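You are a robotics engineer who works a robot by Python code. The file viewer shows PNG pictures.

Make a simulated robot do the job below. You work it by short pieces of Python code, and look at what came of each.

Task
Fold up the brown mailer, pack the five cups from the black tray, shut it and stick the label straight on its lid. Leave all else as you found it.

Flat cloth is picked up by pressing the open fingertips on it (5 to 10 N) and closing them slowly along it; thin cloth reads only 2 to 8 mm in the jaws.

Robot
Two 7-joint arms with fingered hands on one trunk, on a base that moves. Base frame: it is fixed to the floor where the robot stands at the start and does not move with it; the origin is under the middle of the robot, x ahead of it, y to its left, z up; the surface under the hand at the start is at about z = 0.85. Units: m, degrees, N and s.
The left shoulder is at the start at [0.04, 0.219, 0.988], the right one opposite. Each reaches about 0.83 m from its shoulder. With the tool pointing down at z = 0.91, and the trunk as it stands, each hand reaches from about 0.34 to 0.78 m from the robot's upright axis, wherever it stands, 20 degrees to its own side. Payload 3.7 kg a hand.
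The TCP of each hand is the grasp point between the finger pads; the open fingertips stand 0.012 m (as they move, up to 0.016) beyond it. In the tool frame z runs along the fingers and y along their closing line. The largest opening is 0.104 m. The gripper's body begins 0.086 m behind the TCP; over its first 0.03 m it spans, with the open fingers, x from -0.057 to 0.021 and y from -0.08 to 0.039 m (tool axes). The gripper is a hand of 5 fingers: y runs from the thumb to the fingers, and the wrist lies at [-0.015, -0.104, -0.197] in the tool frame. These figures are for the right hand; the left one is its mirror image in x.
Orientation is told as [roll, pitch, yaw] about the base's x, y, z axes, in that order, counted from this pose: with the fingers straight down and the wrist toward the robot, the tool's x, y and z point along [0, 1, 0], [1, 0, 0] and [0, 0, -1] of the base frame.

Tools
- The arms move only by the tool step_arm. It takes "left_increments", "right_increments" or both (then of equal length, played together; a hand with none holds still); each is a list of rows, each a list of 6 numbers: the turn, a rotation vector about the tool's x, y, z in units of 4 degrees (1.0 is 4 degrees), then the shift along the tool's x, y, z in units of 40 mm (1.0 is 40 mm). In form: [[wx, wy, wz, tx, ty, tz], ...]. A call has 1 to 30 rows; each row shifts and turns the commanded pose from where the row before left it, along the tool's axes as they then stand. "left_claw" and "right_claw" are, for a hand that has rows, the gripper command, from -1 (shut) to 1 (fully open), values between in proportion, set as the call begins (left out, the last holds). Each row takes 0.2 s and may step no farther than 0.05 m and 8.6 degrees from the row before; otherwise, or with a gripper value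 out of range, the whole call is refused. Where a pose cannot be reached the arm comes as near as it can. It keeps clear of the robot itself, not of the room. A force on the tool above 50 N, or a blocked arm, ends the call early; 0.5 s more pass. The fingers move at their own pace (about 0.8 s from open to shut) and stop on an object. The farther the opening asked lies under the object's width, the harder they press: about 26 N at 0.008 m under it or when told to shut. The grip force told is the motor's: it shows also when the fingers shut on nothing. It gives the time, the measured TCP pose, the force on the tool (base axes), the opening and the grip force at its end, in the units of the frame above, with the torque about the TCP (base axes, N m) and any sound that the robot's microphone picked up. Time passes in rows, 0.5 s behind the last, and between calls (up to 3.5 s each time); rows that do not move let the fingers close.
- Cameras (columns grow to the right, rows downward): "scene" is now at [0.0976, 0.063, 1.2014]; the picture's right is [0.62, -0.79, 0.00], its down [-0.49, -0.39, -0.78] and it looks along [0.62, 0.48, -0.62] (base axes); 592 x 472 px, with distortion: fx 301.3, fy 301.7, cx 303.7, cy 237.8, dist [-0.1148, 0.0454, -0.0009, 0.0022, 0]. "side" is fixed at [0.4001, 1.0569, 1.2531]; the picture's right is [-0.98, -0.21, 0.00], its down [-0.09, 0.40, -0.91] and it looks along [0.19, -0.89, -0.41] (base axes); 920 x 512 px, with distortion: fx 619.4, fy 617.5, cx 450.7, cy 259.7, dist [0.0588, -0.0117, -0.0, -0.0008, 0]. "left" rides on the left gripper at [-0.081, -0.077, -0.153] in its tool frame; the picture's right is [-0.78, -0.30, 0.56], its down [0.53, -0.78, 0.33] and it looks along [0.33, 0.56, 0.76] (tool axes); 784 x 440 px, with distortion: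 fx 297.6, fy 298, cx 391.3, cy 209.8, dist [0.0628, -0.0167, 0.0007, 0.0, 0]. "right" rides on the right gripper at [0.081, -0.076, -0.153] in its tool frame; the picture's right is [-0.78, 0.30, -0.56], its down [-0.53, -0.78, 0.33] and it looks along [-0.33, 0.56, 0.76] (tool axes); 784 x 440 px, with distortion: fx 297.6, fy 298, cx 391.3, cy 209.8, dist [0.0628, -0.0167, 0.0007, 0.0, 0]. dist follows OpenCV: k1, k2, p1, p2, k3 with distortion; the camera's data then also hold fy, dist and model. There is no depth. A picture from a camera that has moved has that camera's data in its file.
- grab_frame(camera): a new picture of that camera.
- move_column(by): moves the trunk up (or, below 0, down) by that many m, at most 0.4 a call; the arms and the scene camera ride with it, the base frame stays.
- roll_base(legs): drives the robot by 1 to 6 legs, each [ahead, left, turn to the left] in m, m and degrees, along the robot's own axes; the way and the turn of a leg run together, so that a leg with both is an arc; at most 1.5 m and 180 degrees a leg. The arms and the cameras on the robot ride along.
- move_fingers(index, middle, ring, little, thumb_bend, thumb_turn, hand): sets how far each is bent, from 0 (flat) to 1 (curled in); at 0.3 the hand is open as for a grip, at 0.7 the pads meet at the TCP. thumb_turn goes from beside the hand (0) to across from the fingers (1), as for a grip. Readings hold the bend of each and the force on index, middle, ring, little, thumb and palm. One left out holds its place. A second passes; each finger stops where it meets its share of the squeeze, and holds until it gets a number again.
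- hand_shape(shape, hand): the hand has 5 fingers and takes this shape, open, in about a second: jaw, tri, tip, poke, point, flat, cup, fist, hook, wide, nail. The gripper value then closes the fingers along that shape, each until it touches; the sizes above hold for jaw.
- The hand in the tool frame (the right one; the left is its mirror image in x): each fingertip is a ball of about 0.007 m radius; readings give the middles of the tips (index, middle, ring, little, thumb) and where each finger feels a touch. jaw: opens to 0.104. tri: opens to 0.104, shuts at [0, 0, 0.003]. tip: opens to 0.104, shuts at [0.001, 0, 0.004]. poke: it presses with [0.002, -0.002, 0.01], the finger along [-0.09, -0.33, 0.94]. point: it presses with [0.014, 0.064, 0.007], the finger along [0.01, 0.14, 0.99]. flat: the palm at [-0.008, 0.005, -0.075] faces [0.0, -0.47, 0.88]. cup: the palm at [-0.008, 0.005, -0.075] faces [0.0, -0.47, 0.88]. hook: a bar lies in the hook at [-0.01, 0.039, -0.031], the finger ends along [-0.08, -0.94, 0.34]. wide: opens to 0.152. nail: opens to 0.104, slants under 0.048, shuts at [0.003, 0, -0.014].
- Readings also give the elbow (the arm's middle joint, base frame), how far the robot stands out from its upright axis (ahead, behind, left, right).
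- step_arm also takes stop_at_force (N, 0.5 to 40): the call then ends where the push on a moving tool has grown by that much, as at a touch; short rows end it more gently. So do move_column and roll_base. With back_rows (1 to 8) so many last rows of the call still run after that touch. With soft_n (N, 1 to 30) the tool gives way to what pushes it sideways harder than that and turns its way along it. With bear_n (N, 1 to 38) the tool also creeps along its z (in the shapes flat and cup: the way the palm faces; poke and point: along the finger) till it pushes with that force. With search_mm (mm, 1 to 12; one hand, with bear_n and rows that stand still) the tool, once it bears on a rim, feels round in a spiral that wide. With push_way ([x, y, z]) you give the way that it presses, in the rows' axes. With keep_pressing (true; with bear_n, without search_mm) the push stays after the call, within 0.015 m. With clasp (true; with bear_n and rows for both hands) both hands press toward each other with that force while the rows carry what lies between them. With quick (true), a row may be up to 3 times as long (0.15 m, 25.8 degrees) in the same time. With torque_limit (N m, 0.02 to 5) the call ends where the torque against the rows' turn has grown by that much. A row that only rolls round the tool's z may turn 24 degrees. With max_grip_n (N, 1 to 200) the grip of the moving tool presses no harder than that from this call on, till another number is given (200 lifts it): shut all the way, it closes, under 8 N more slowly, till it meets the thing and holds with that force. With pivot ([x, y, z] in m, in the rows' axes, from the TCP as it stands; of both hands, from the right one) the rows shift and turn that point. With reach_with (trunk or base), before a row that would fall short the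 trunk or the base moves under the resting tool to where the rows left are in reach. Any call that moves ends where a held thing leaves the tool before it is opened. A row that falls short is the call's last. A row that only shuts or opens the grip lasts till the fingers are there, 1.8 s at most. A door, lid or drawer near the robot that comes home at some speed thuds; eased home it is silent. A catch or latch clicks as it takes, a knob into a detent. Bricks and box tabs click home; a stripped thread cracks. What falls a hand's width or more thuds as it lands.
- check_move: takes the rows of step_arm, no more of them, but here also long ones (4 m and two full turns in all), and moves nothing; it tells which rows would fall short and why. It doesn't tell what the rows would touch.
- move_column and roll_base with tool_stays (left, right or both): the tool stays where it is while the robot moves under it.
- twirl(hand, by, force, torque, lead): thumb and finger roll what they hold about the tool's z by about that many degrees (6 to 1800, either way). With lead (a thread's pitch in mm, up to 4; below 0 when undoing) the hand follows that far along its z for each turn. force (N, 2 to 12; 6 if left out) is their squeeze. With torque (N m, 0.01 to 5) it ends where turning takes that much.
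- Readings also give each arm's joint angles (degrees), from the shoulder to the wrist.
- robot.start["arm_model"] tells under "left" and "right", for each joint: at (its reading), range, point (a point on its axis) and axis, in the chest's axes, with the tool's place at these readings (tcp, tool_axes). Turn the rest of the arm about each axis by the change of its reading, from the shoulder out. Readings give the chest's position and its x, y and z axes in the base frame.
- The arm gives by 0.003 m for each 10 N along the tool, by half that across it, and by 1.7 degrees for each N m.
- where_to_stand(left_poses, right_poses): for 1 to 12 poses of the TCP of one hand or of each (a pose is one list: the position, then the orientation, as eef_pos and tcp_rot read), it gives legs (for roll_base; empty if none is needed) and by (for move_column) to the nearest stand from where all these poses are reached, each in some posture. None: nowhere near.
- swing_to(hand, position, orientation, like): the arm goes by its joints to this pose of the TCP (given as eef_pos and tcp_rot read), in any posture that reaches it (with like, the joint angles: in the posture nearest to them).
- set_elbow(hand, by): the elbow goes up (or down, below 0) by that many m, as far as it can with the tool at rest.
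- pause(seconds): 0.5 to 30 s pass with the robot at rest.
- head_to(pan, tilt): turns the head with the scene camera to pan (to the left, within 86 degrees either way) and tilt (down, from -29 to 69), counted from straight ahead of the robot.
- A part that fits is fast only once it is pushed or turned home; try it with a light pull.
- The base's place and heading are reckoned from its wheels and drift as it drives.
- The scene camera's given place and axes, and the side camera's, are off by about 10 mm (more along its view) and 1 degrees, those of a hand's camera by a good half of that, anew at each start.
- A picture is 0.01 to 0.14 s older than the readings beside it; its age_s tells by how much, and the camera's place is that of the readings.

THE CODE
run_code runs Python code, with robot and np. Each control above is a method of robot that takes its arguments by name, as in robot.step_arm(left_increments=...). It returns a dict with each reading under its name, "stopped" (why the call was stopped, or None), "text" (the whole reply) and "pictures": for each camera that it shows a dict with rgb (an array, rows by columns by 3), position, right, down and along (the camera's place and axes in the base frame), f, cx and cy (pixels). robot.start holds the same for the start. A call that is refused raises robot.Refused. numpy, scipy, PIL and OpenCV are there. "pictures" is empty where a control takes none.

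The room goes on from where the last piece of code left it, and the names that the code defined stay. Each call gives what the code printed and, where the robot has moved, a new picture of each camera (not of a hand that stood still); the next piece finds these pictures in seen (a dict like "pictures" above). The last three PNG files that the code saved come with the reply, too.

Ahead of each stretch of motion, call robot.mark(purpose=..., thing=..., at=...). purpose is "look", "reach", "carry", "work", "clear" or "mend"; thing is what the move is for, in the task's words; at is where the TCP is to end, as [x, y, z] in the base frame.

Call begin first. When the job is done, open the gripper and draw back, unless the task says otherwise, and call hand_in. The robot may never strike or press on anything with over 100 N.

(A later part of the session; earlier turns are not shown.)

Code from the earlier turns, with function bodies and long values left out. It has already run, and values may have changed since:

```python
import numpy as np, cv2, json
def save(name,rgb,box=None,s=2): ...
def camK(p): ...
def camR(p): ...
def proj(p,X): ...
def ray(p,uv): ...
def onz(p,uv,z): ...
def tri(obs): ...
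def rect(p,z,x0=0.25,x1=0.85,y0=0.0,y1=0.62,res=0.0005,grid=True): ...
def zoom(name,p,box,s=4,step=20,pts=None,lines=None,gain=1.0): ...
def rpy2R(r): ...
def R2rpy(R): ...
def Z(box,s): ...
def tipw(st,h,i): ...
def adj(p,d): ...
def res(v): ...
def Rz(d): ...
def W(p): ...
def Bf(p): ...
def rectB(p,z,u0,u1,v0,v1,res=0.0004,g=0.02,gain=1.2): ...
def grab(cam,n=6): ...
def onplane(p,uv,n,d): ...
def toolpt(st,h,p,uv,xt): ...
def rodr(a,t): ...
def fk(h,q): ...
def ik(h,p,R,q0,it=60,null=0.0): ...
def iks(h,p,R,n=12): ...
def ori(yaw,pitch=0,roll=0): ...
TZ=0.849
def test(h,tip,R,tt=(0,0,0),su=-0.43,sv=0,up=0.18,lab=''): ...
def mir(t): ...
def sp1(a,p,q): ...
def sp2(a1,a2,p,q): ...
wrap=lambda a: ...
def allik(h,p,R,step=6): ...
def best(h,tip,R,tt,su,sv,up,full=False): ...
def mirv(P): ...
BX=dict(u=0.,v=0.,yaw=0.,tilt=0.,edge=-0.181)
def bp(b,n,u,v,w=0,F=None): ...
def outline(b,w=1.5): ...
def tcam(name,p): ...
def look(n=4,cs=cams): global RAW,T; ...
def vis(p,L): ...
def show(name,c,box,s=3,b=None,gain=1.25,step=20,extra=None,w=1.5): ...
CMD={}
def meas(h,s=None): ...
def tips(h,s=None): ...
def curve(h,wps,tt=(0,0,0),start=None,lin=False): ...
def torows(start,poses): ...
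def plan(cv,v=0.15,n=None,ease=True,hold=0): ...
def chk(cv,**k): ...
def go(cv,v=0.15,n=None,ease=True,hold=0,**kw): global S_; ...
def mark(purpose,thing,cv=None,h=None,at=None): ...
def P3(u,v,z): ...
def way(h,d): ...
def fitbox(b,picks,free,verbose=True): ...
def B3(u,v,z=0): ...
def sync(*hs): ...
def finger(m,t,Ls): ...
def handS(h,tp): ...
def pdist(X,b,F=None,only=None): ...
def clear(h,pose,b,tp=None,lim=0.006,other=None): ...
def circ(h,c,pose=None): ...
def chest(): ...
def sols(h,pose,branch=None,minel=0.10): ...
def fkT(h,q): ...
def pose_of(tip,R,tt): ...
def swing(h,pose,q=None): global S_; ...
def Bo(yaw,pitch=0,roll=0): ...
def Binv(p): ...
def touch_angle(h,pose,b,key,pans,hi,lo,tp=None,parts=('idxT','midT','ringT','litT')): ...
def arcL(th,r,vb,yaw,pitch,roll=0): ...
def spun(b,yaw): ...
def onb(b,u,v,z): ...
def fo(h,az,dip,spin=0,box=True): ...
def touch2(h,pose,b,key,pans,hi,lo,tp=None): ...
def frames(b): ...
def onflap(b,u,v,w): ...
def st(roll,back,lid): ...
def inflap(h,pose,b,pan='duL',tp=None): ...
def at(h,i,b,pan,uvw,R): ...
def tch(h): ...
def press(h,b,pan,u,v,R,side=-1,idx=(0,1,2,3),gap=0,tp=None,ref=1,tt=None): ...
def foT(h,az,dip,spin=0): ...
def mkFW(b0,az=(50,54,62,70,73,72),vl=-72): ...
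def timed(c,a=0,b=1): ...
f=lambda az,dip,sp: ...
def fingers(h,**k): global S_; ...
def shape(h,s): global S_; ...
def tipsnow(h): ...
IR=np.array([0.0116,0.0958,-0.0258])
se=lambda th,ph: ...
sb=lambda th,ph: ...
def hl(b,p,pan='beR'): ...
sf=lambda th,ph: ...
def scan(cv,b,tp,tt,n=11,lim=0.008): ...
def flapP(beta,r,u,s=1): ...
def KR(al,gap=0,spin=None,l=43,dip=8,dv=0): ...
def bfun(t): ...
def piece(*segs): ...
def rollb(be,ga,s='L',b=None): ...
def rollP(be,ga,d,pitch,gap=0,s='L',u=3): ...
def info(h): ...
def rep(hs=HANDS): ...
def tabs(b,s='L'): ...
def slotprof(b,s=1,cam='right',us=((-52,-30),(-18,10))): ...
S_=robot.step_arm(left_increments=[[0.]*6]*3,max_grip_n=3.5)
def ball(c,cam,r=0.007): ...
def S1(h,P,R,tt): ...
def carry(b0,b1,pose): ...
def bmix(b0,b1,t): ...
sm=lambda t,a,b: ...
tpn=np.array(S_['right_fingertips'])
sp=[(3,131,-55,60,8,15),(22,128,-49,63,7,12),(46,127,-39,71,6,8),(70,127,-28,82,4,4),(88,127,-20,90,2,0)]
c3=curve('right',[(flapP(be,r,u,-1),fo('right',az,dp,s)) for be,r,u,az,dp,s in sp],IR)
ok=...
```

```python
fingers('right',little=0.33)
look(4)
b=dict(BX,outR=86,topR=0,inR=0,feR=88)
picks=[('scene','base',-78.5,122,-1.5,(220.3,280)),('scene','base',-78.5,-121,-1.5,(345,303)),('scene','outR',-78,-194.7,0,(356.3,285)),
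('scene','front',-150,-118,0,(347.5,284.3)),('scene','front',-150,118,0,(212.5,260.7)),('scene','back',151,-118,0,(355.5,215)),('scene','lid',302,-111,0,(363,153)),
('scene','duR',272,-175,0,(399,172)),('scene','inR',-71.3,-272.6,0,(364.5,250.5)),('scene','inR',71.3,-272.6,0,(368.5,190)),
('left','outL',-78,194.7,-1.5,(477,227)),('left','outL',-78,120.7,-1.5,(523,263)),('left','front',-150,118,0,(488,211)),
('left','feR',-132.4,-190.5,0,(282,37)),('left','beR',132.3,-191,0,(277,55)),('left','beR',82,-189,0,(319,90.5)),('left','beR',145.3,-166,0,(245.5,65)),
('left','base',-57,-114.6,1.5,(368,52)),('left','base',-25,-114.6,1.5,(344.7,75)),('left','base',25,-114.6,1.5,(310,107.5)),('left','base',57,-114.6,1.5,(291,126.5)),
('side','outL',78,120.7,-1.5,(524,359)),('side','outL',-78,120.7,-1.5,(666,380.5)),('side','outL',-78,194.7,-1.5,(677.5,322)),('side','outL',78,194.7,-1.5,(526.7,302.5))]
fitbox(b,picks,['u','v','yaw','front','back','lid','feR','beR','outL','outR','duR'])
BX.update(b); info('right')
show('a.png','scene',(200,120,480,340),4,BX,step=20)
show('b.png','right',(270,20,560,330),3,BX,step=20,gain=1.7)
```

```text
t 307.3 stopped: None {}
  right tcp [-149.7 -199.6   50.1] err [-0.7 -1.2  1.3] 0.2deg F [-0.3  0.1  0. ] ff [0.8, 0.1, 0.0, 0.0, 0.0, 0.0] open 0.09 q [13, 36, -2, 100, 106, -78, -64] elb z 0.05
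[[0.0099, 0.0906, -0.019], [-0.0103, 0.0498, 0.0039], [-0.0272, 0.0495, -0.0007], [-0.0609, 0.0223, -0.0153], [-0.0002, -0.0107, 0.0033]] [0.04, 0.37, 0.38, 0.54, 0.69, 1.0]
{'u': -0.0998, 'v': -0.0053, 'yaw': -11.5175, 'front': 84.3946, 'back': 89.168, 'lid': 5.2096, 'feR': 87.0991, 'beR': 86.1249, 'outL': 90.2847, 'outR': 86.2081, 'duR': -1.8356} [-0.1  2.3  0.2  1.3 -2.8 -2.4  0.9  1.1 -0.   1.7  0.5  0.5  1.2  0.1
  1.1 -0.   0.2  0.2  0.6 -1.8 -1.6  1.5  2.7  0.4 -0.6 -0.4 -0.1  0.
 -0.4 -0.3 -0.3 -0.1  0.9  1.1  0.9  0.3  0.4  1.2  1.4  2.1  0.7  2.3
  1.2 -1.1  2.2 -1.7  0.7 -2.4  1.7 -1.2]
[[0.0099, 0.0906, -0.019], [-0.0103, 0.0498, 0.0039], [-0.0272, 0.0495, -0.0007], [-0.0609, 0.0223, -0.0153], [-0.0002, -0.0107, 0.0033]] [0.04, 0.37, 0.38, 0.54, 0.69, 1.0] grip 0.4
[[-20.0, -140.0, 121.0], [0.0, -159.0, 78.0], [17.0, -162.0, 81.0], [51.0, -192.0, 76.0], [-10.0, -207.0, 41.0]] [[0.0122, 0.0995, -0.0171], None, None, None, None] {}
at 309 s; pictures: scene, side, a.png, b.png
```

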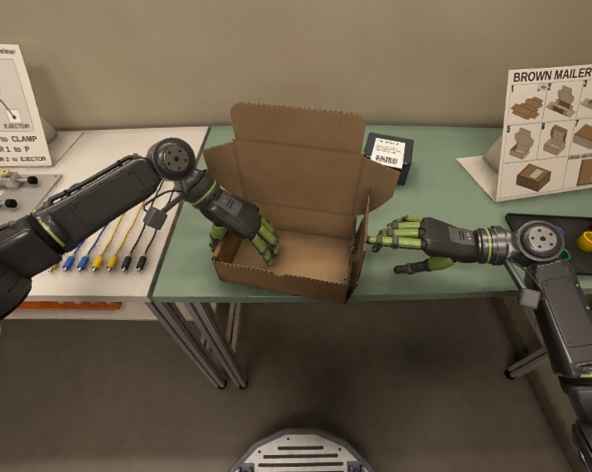

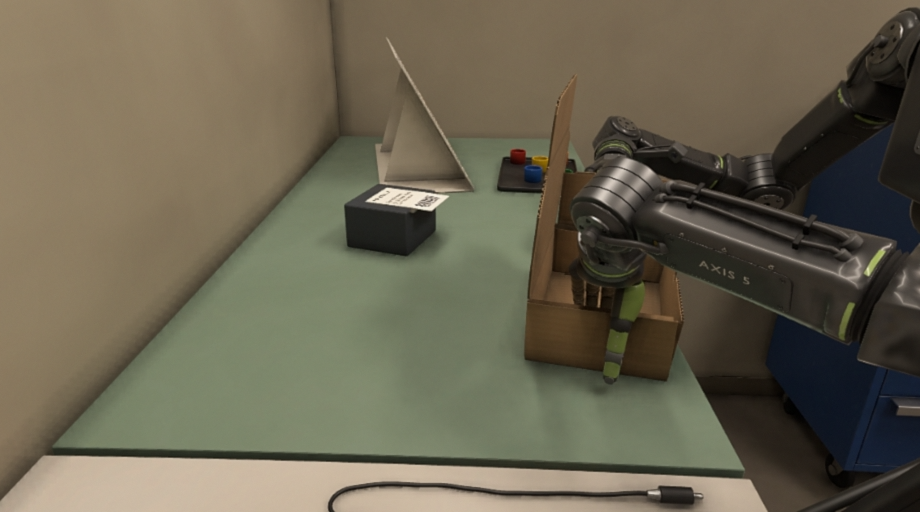

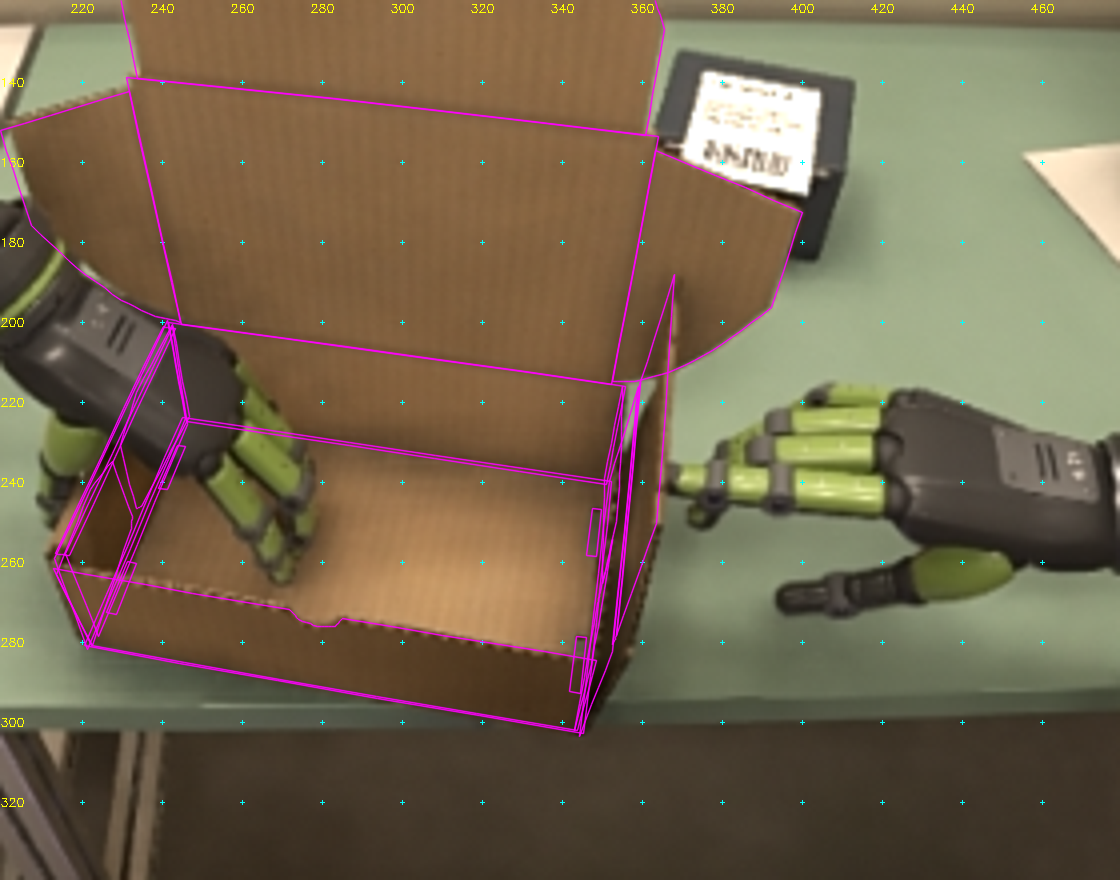

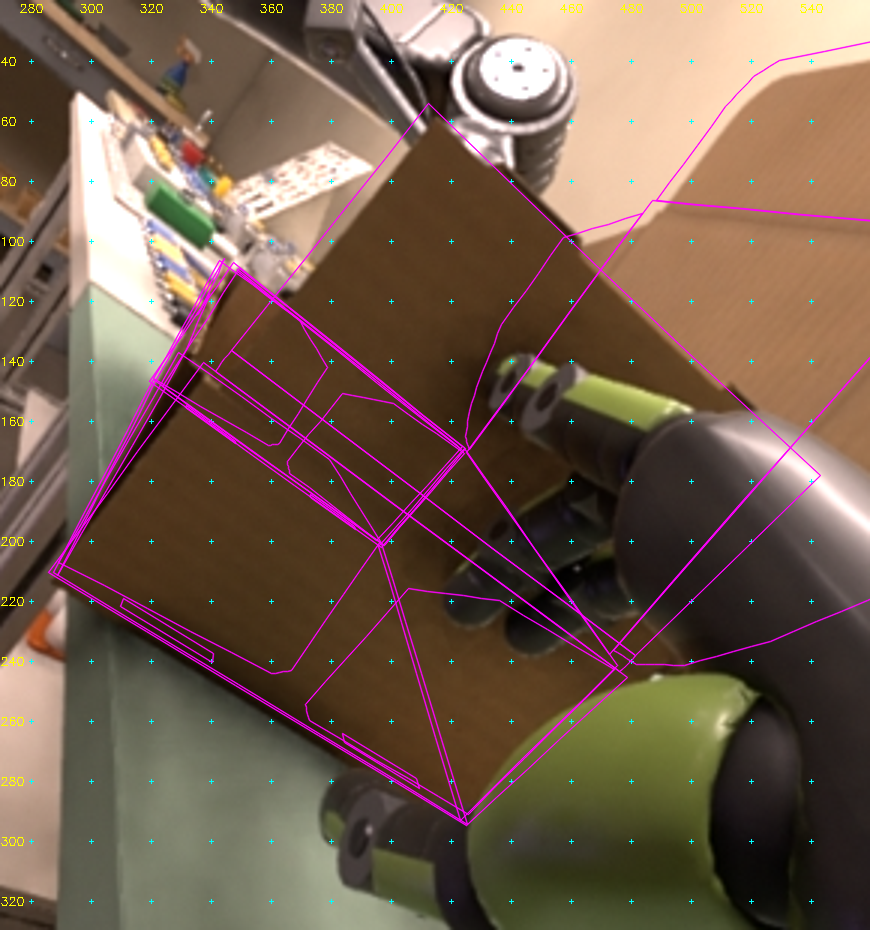

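```python
tpn=np.array(S_['right_fingertips']); tpn[3]=[-0.043,0.053,-0.018]; MR=tpn[1].copy(); MR[0]=-0.0103
def rollQ(be,ga,d,pitch,u=1):
    P,R=rollP(be,ga,d,pitch,s='R',u=u); n=-frames(rollb(be,ga,'R'))['inR'][0][:,2]   # toward the hand
    g=max(0,(R@(MR-tpn[0]))@n); return P+n*g,R
KS=[(90,5,13,42),(90,18,19,44),(91,32,35,40),(92,48,47,31),(90,72,46,24),(89,115,45,14),(88,135,48,7),(88,146,57,-3)]
for k in KS:
    P,R=rollQ(*k); ps=(P-R@MR,R); bb=rollb(k[0],k[1],'R'); Rw,tw=frames(bb)['inR']
    loc=np.round(((ps[0]+tpn@R.T)-tw)@Rw*1e3+[0,201.5,0]).astype(int)
    print(k,np.round(Binv(P)),'idx',loc[0].tolist(),'mid',loc[1].tolist(),clear('right',ps,bb,tpn,0.005,other=('left',meas('left'),S_['left_fingertips'])),round(sols('right',ps,False,minel=-1)[0][0]))
cR1=curve('right',[rollQ(*k) for k in KS[:5]],MR)
chk({'right':cR1},v=0.07)
```

```text
(90, 5, 13, 42) [   1. -139.   97.] idx [-19, -58, -9] mid [1, -13, -20] {'idxT/inR': 0} 42
(90, 18, 19, 44) [   1. -122.  103.] idx [-19, -66, -10] mid [1, -19, -9] {'idxT/inR': 1, 'midT/inR': 0, 'ringT/inR': 4} 42
(91, 32, 35, 40) [   1. -106.  116.] idx [-19, -81, -19] mid [1, -35, -9] {'midT/inR': 0, 'ringT/inR': 4} 39
(92, 48, 47, 31) [  1. -85. 118.] idx [-19, -91, -25] mid [1, -47, -9] {'midT/inR': 0, 'ringT/inR': 4} 36
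(90, 72, 46, 24) [  1. -76. 103.] idx [-19, -84, -36] mid [1, -46, -9] {'thbT/outR': 1, 'thbT/topR': 1, 'midT/inR': 0, 'ringT/inR': 4, 'thbT/inR': 5} 36
(89, 115, 45, 14) [  1. -72.  69.] idx [-19, -63, -52] mid [1, -45, -9] {'thbT/feR': -1, 'thbT/outR': -1, 'midT/inR': 0, 'ringT/inR': 3} 36
(88, 135, 48, 7) [  1. -76.  52.] idx [-19, -57, -55] mid [1, -48, -9] {'thbT/feR': 5, 'thbT/outR': 4, 'midT/inR': 0, 'ringT/inR': 2} 37
(88, 146, 57, -3) [  1. -76.  36.] idx [-19, -65, -55] mid [1, -57, -9] {'thbT/outR': 5, 'midT/inR': 0, 'ringT/inR': 2} 38
rows 10 every row is in reach
right fingertips at the last pose, as now bent (base frame): [[0.343, 0.275, 0.989], [0.362, 0.246, 0.951], [0.378, 0.243, 0.955], [0.422, 0.222, 0.963], [0.349, 0.19, 0.928]]
at 311 s; pictures: scene, side
```

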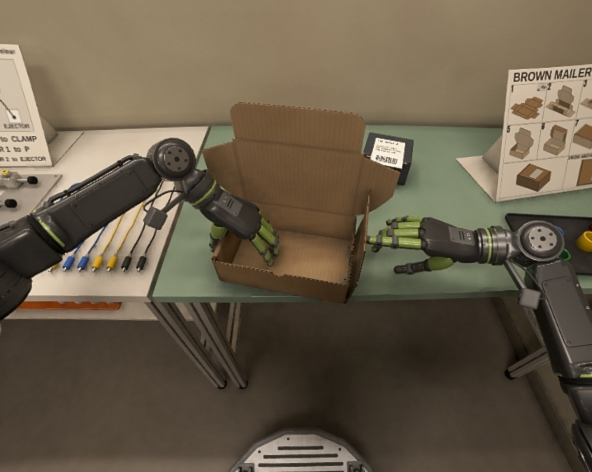

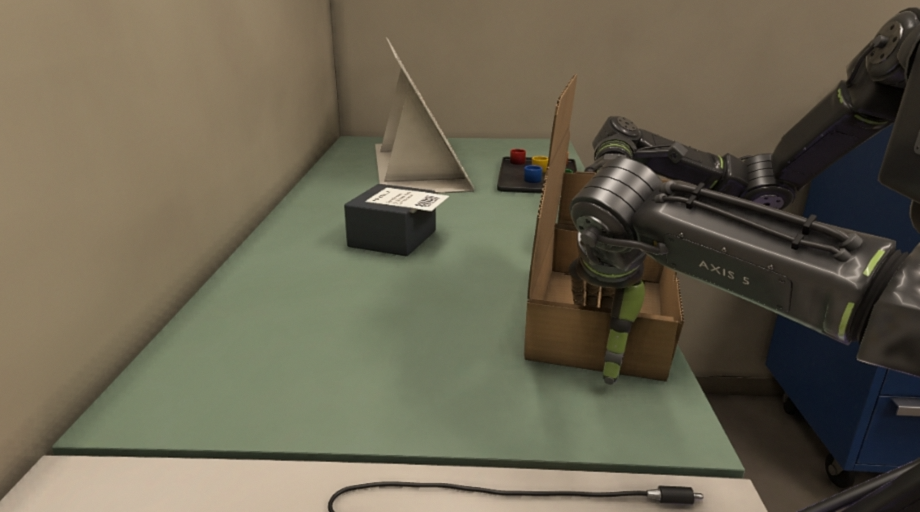

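```python
cv={'right':cR1}; mark('work','right side wall of the mailer',cv)
go(cv,v=0.06,max_grip_n=26); info('right')
if not S_['stopped']:
    fingers('right',index=0.37,little=0.33); info('right')
look(4)
show('a.png','scene',(200,120,480,340),4,rollb(89,72,'R'),step=20)
show('b.png','left',(160,0,550,280),3,None,step=20,gain=1.5)
show('c.png','right',(250,20,560,360),3,rollb(89,72,'R'),step=20,gain=1.7)
```

```text
t 314.3 stopped: None {}
  left tcp [-96.3  90.3  17.4] err [-0.5 -2.9  5.3] 1.7deg F [-0.2  0.1 13.1] ff [0.0, 12.1, 0.0, 0.0, 0.1, 0.0] open 0.0934 q [68, 36, -70, 84, 101, -76, -61] elb z 0.20
  right tcp [-134.3 -123.9   85.6] err [-0.9 -0.2 -1. ] 0.2deg F [0.3 0.2 1.6] ff [0.1, 1.9, 0.0, 0.1, 0.0, 0.0] open 0.0858 q [30, 34, -18, 108, 89, -76, -40] elb z 0.08
[[0.0087, 0.0861, -0.0138], [-0.0112, 0.0578, 0.0038], [-0.0272, 0.0495, -0.0007], [-0.053, 0.0519, -0.0158], [0.0002, -0.0114, 0.0024]] [0.07, 0.31, 0.38, 0.34, 0.68, 1.0] grip 0.6
[[-19.0, -50.0, 133.0], [1.0, -69.0, 106.0], [17.0, -78.0, 106.0], [43.0, -82.0, 121.0], [-10.0, -133.0, 79.0]] [None, [-0.0093, 0.0617, 0.0105], None, None, None] {}
t 315.6 stopped: None {}
  right tcp [-135.2 -124.2   86.6] err [-1.8 -0.5  0. ] 0.3deg F [-0.2 -1.4  1.9] ff [0.1, 1.9, 0.0, 0.0, 0.0, 0.0] open 0.0473 q [30, 34, -18, 108, 89, -76, -40] elb z 0.08
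[[0.0064, 0.0504, 0.0035], [-0.0104, 0.0564, 0.0051], [-0.0272, 0.0495, -0.0007], [-0.0474, 0.048, -0.0152], [0.0002, -0.0114, 0.0024]] [0.37, 0.31, 0.38, 0.4, 0.68, 1.0]
[[0.0064, 0.0504, 0.0035], [-0.0104, 0.0564, 0.0051], [-0.0272, 0.0495, -0.0007], [-0.0474, 0.048, -0.0152], [0.0002, -0.0114, 0.0024]] [0.37, 0.31, 0.38, 0.4, 0.68, 1.0] grip 0.9
[[-17.0, -76.0, 104.0], [-0.0, -70.0, 105.0], [16.0, -79.0, 108.0], [36.0, -86.0, 120.0], [-11.0, -133.0, 80.0]] [None, [-0.0107, 0.06, 0.0122], None, None, None] {}
at 318 s; pictures: scene, right, side, a.png, b.png, c.png
```

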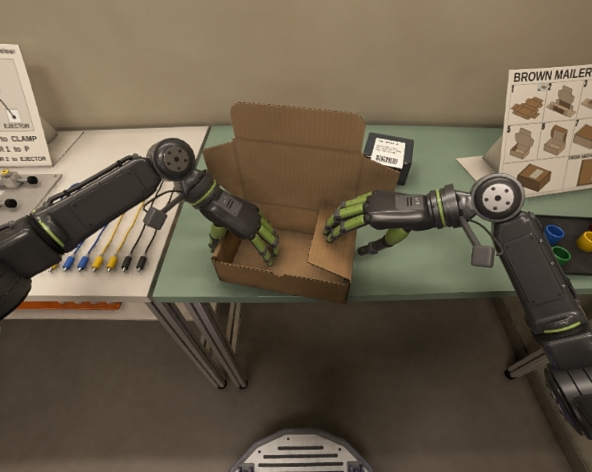

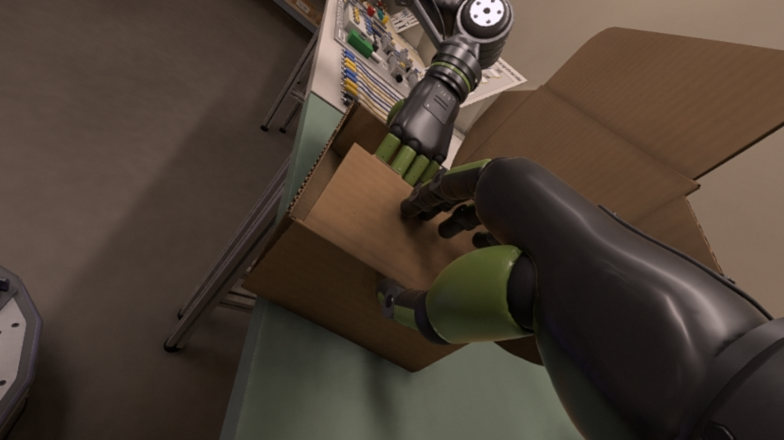

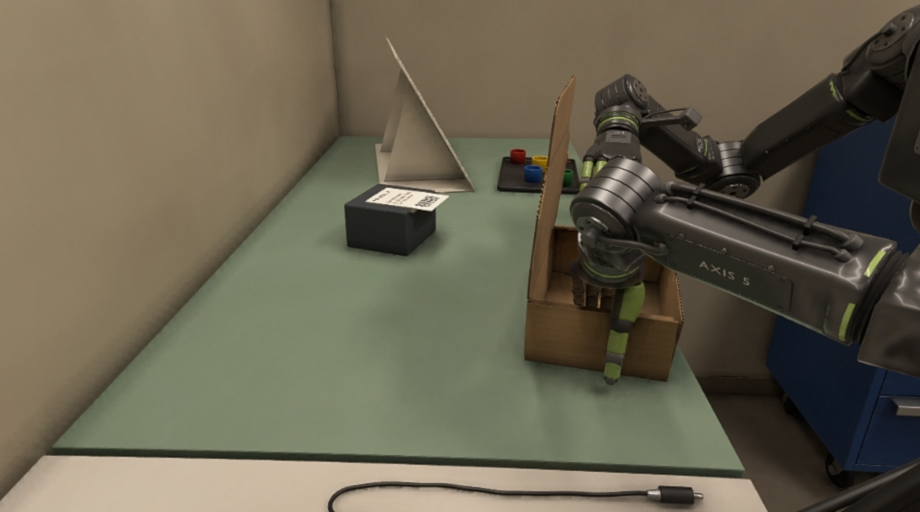

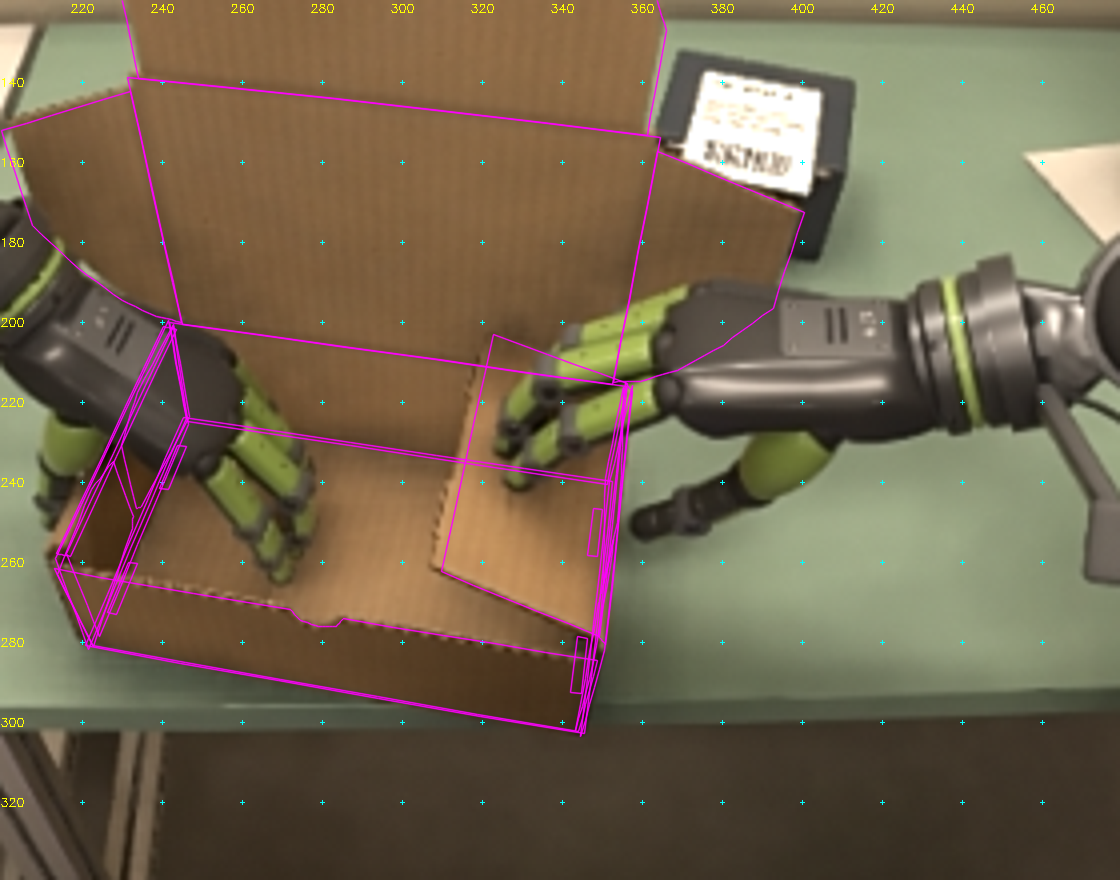

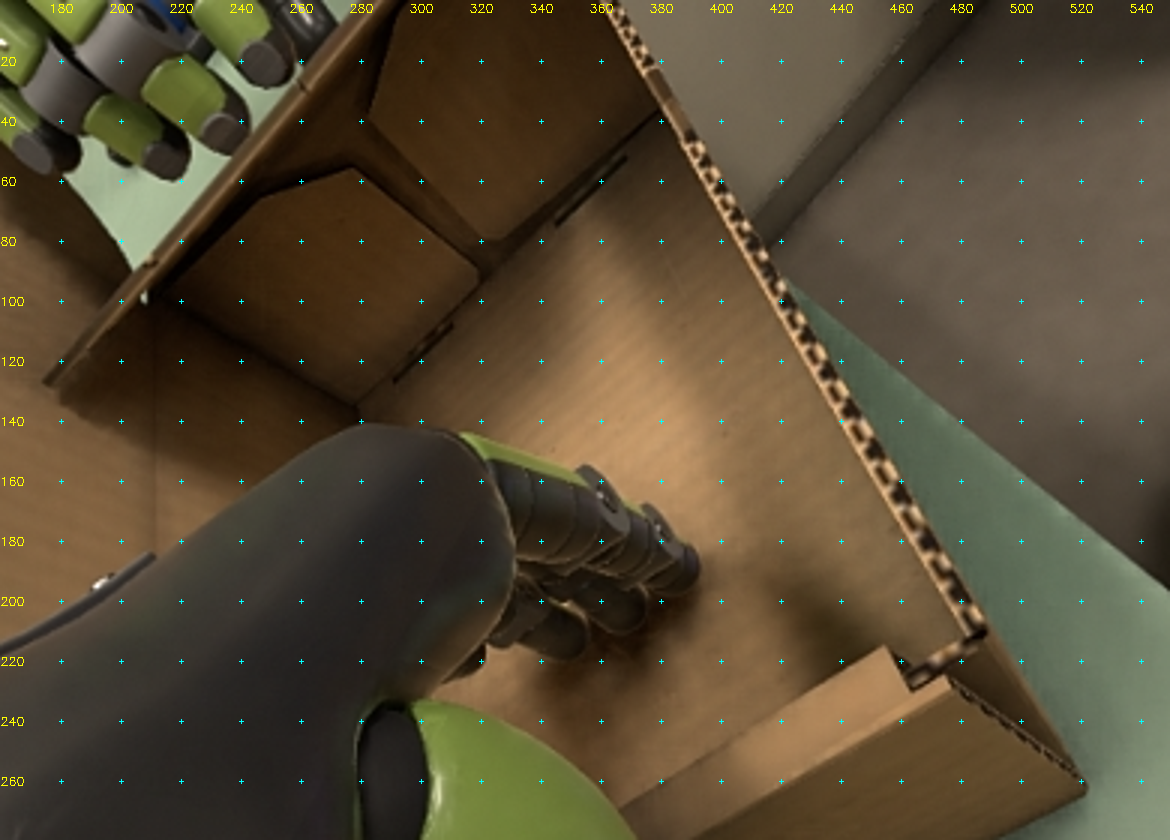

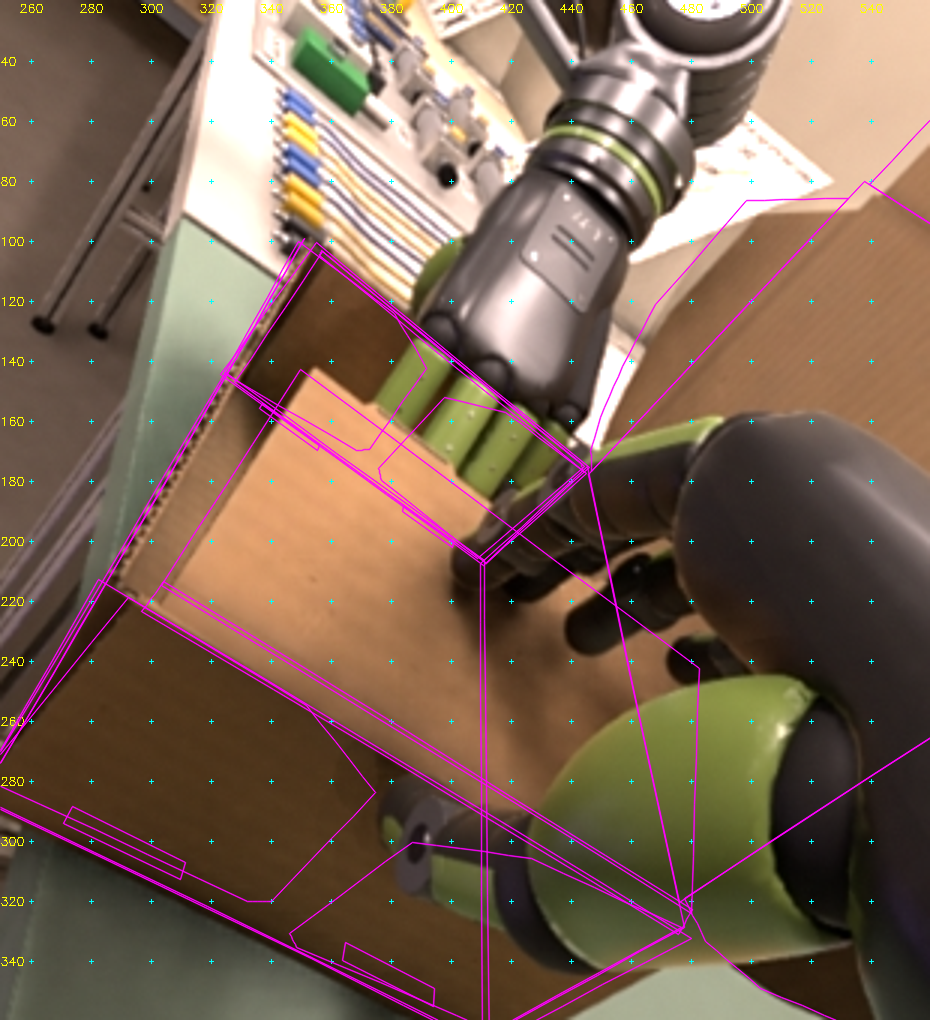

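```python
cv={'right':curve('right',[rollP(*k,s='R',u=1) for k in KS[5:]],MR)}; mark('work','right side wall of the mailer',cv)
go(cv,v=0.05,stop_at_force=12); info('right')
look(4)
show('a.png','scene',(200,120,480,340),4,rollb(88,146,'R'),step=20)
show('b.png','left',(160,0,550,280),3,None,step=20,gain=1.5)
show('c.png','right',(250,80,560,400),3,None,step=20,gain=1.7)
```

```text
t 320.7 stopped: None {}
  left tcp [-96.3  90.6  17.2] err [-0.5 -2.6  5.1] 1.7deg F [-0.1  0.2 11.7] ff [0.1, 12.2, 0.1, 0.0, 0.1, 0.1] open 0.0935 q [68, 36, -70, 84, 101, -76, -61] elb z 0.20
  right tcp [-133.2 -126.6   43. ] err [0.8 0.2 0. ] 0.1deg F [0.3 1.3 1.3] ff [0.3, 1.5, 0.0, 0.0, 0.0, 0.0] open 0.049 q [43, 31, -36, 106, 72, -90, -28] elb z 0.11
[[0.0074, 0.0526, 0.0027], [-0.0075, 0.0555, 0.0084], [-0.0272, 0.0495, -0.0007], [-0.0474, 0.048, -0.0152], [0.0002, -0.0114, 0.0024]] [0.36, 0.32, 0.38, 0.4, 0.68, 1.0] grip 1.1
[[-16.0, -73.0, 38.0], [-1.0, -71.0, 32.0], [19.0, -76.0, 41.0], [39.0, -77.0, 56.0], [-9.0, -137.0, 41.0]] [[0.0076, 0.0463, 0.0075], [-0.0077, 0.0505, 0.0115], None, None, None] {}
at 323 s; pictures: scene, right, side, a.png, b.png, c.png
```

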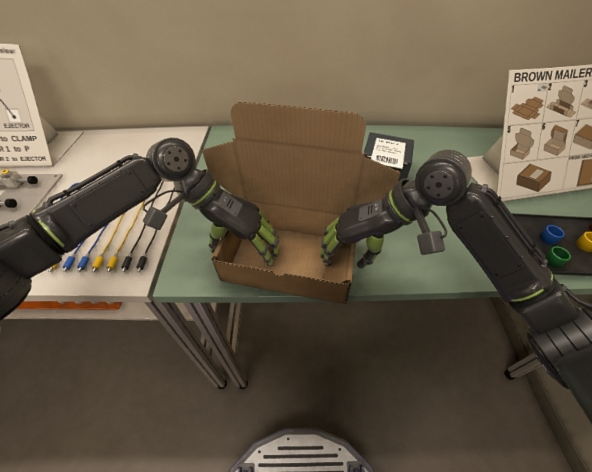

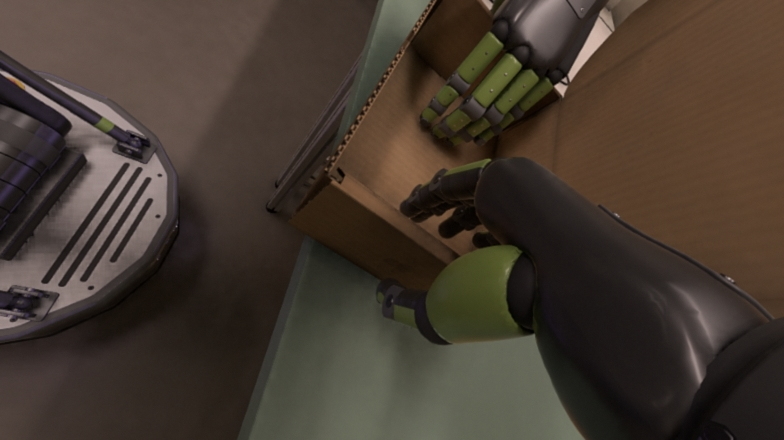

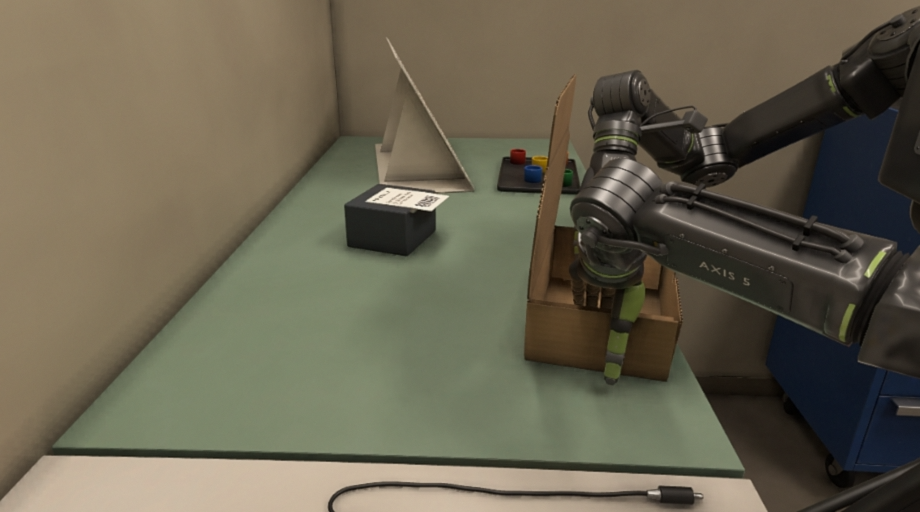

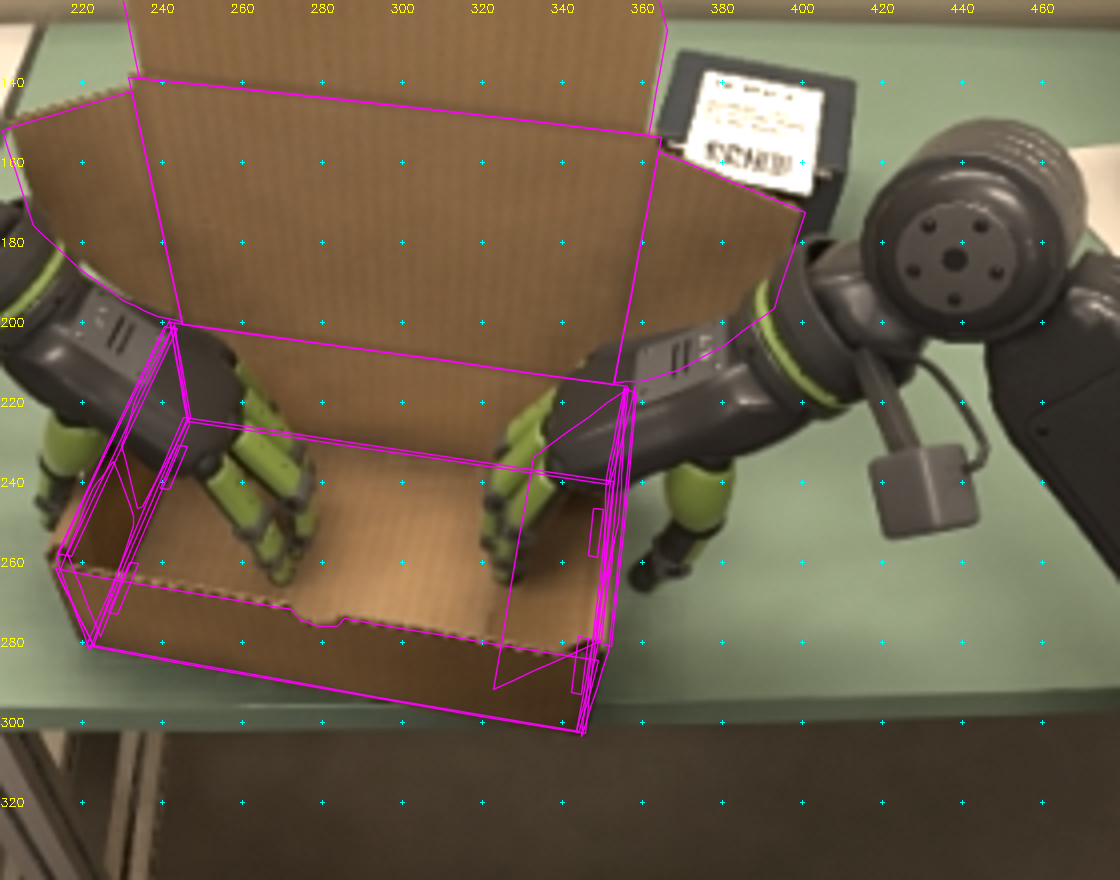

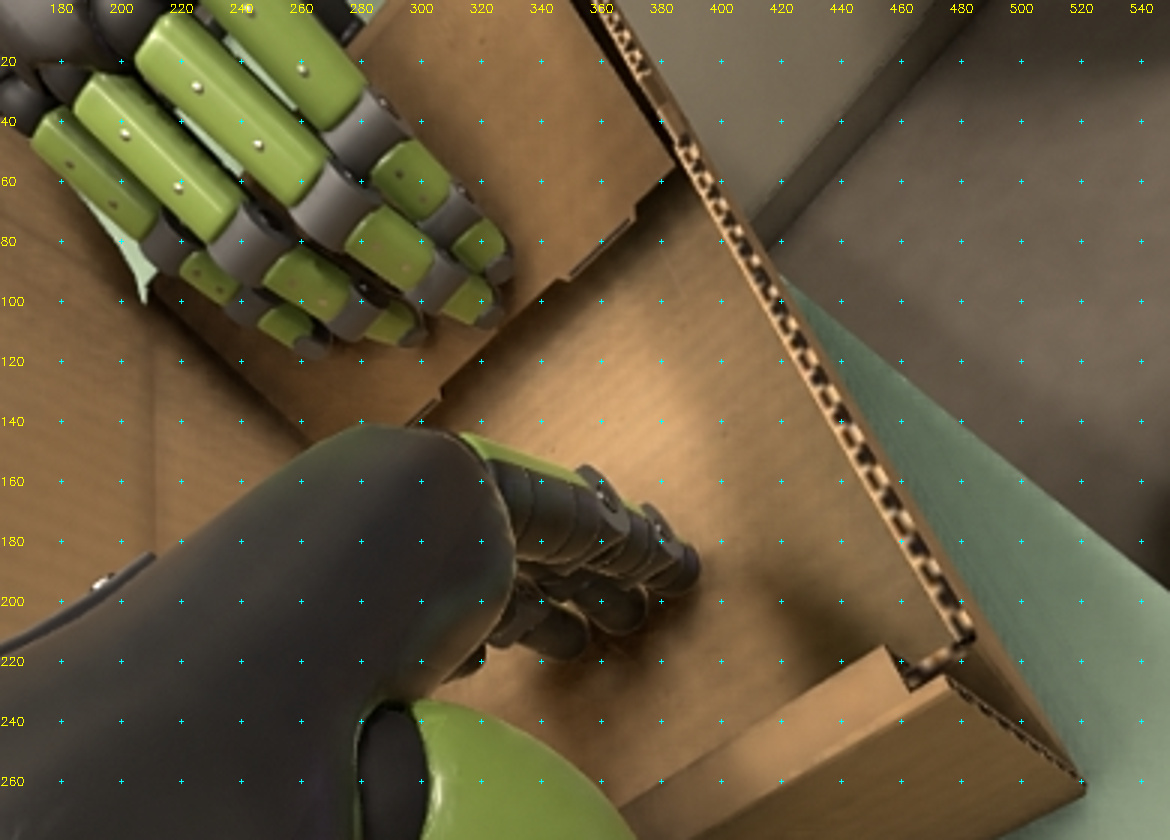

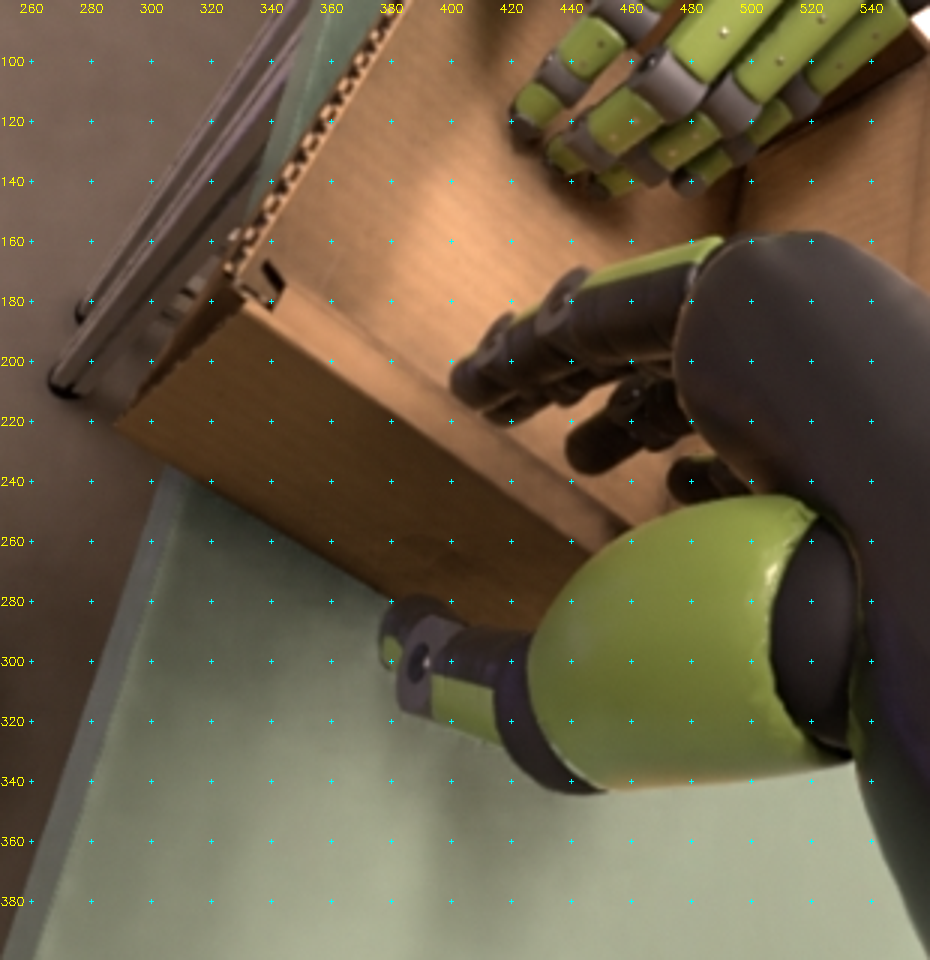

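```python
p,R=CMD['right']
cv={'right':curve('right',[(p+Rz(BX['yaw'])@np.array([0,10,-8])*1e-3,R)])}; mark('work','right side wall of the mailer',cv)
go(cv,n=3); info('right')
fingers('right',index=0.76,middle=0.76,ring=0.76,little=0.6); info('right')
look(4)
show('b.png','left',(160,0,550,280),3,None,step=20,gain=1.5)
show('c.png','right',(250,80,560,400),3,None,step=20,gain=1.7)
```

```text
t 324.8 stopped: None {}
  left tcp [-96.1  90.2  17.6] err [-0.3 -3.   5.5] 1.7deg F [ 0.7  0.8 13. ] ff [0.0, 12.5, 0.0, 0.0, 0.1, 0.0] open 0.0939 q [68, 36, -70, 84, 101, -76, -61] elb z 0.20
  right tcp [-132.5 -118.5   33.4] err [-0.5 -1.6 -1.6] 0.0deg F [-1.2 -3.1 -0.1] ff [1.3, 1.6, 0.0, 0.0, 3.7, 0.0] open 0.0456 q [43, 30, -37, 105, 70, -89, -28] elb z 0.10
[[0.0064, 0.0512, 0.004], [-0.0051, 0.0553, 0.01], [-0.0272, 0.0495, -0.0007], [-0.0474, 0.048, -0.0152], [-0.0002, -0.009, 0.0013]] [0.36, 0.31, 0.38, 0.4, 0.65, 1.0] grip 3.2
[[-16.0, -67.0, 27.0], [-4.0, -63.0, 21.0], [18.0, -68.0, 32.0], [38.0, -69.0, 46.0], [-9.0, -127.0, 33.0]] [[0.0028, 0.049, 0.0061], [-0.0028, 0.0504, 0.0091], None, None, [0.0001, -0.0035, 0.0004]] {}
t 326.2 stopped: None {}
  right tcp [-132.3 -115.1   34.1] err [-0.3  1.8 -0.9] 0.5deg F [0.2 6.7 2.1] ff [4.7, 0.0, 5.0, 0.1, 5.1, 0.0] open 0.0211 q [43, 30, -37, 105, 71, -89, -28] elb z 0.11
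[[0.0063, 0.0197, 0.0034], [-0.0108, 0.0571, 0.0086], [-0.0287, 0.0164, -0.0032], [-0.0431, 0.023, -0.0122], [-0.0015, -0.016, 0.0043]] [0.61, 0.3, 0.65, 0.59, 0.65, 1.0]
[[0.0063, 0.0197, 0.0034], [-0.0108, 0.0571, 0.0086], [-0.0287, 0.0164, -0.0032], [-0.0431, 0.023, -0.0122], [-0.0015, -0.016, 0.0043]] [0.61, 0.3, 0.65, 0.59, 0.65, 1.0] grip 7.0
[[-16.0, -95.0, 30.0], [0.0, -57.0, 23.0], [19.0, -97.0, 36.0], [33.0, -90.0, 45.0], [-8.0, -130.0, 31.0]] [[0.0071, 0.0152, 0.0059], None, [-0.0296, 0.0118, 0.0015], None, [-0.0021, -0.0105, 0.0028]] {}
at 328 s; pictures: scene, right, side, b.png, c.png
```

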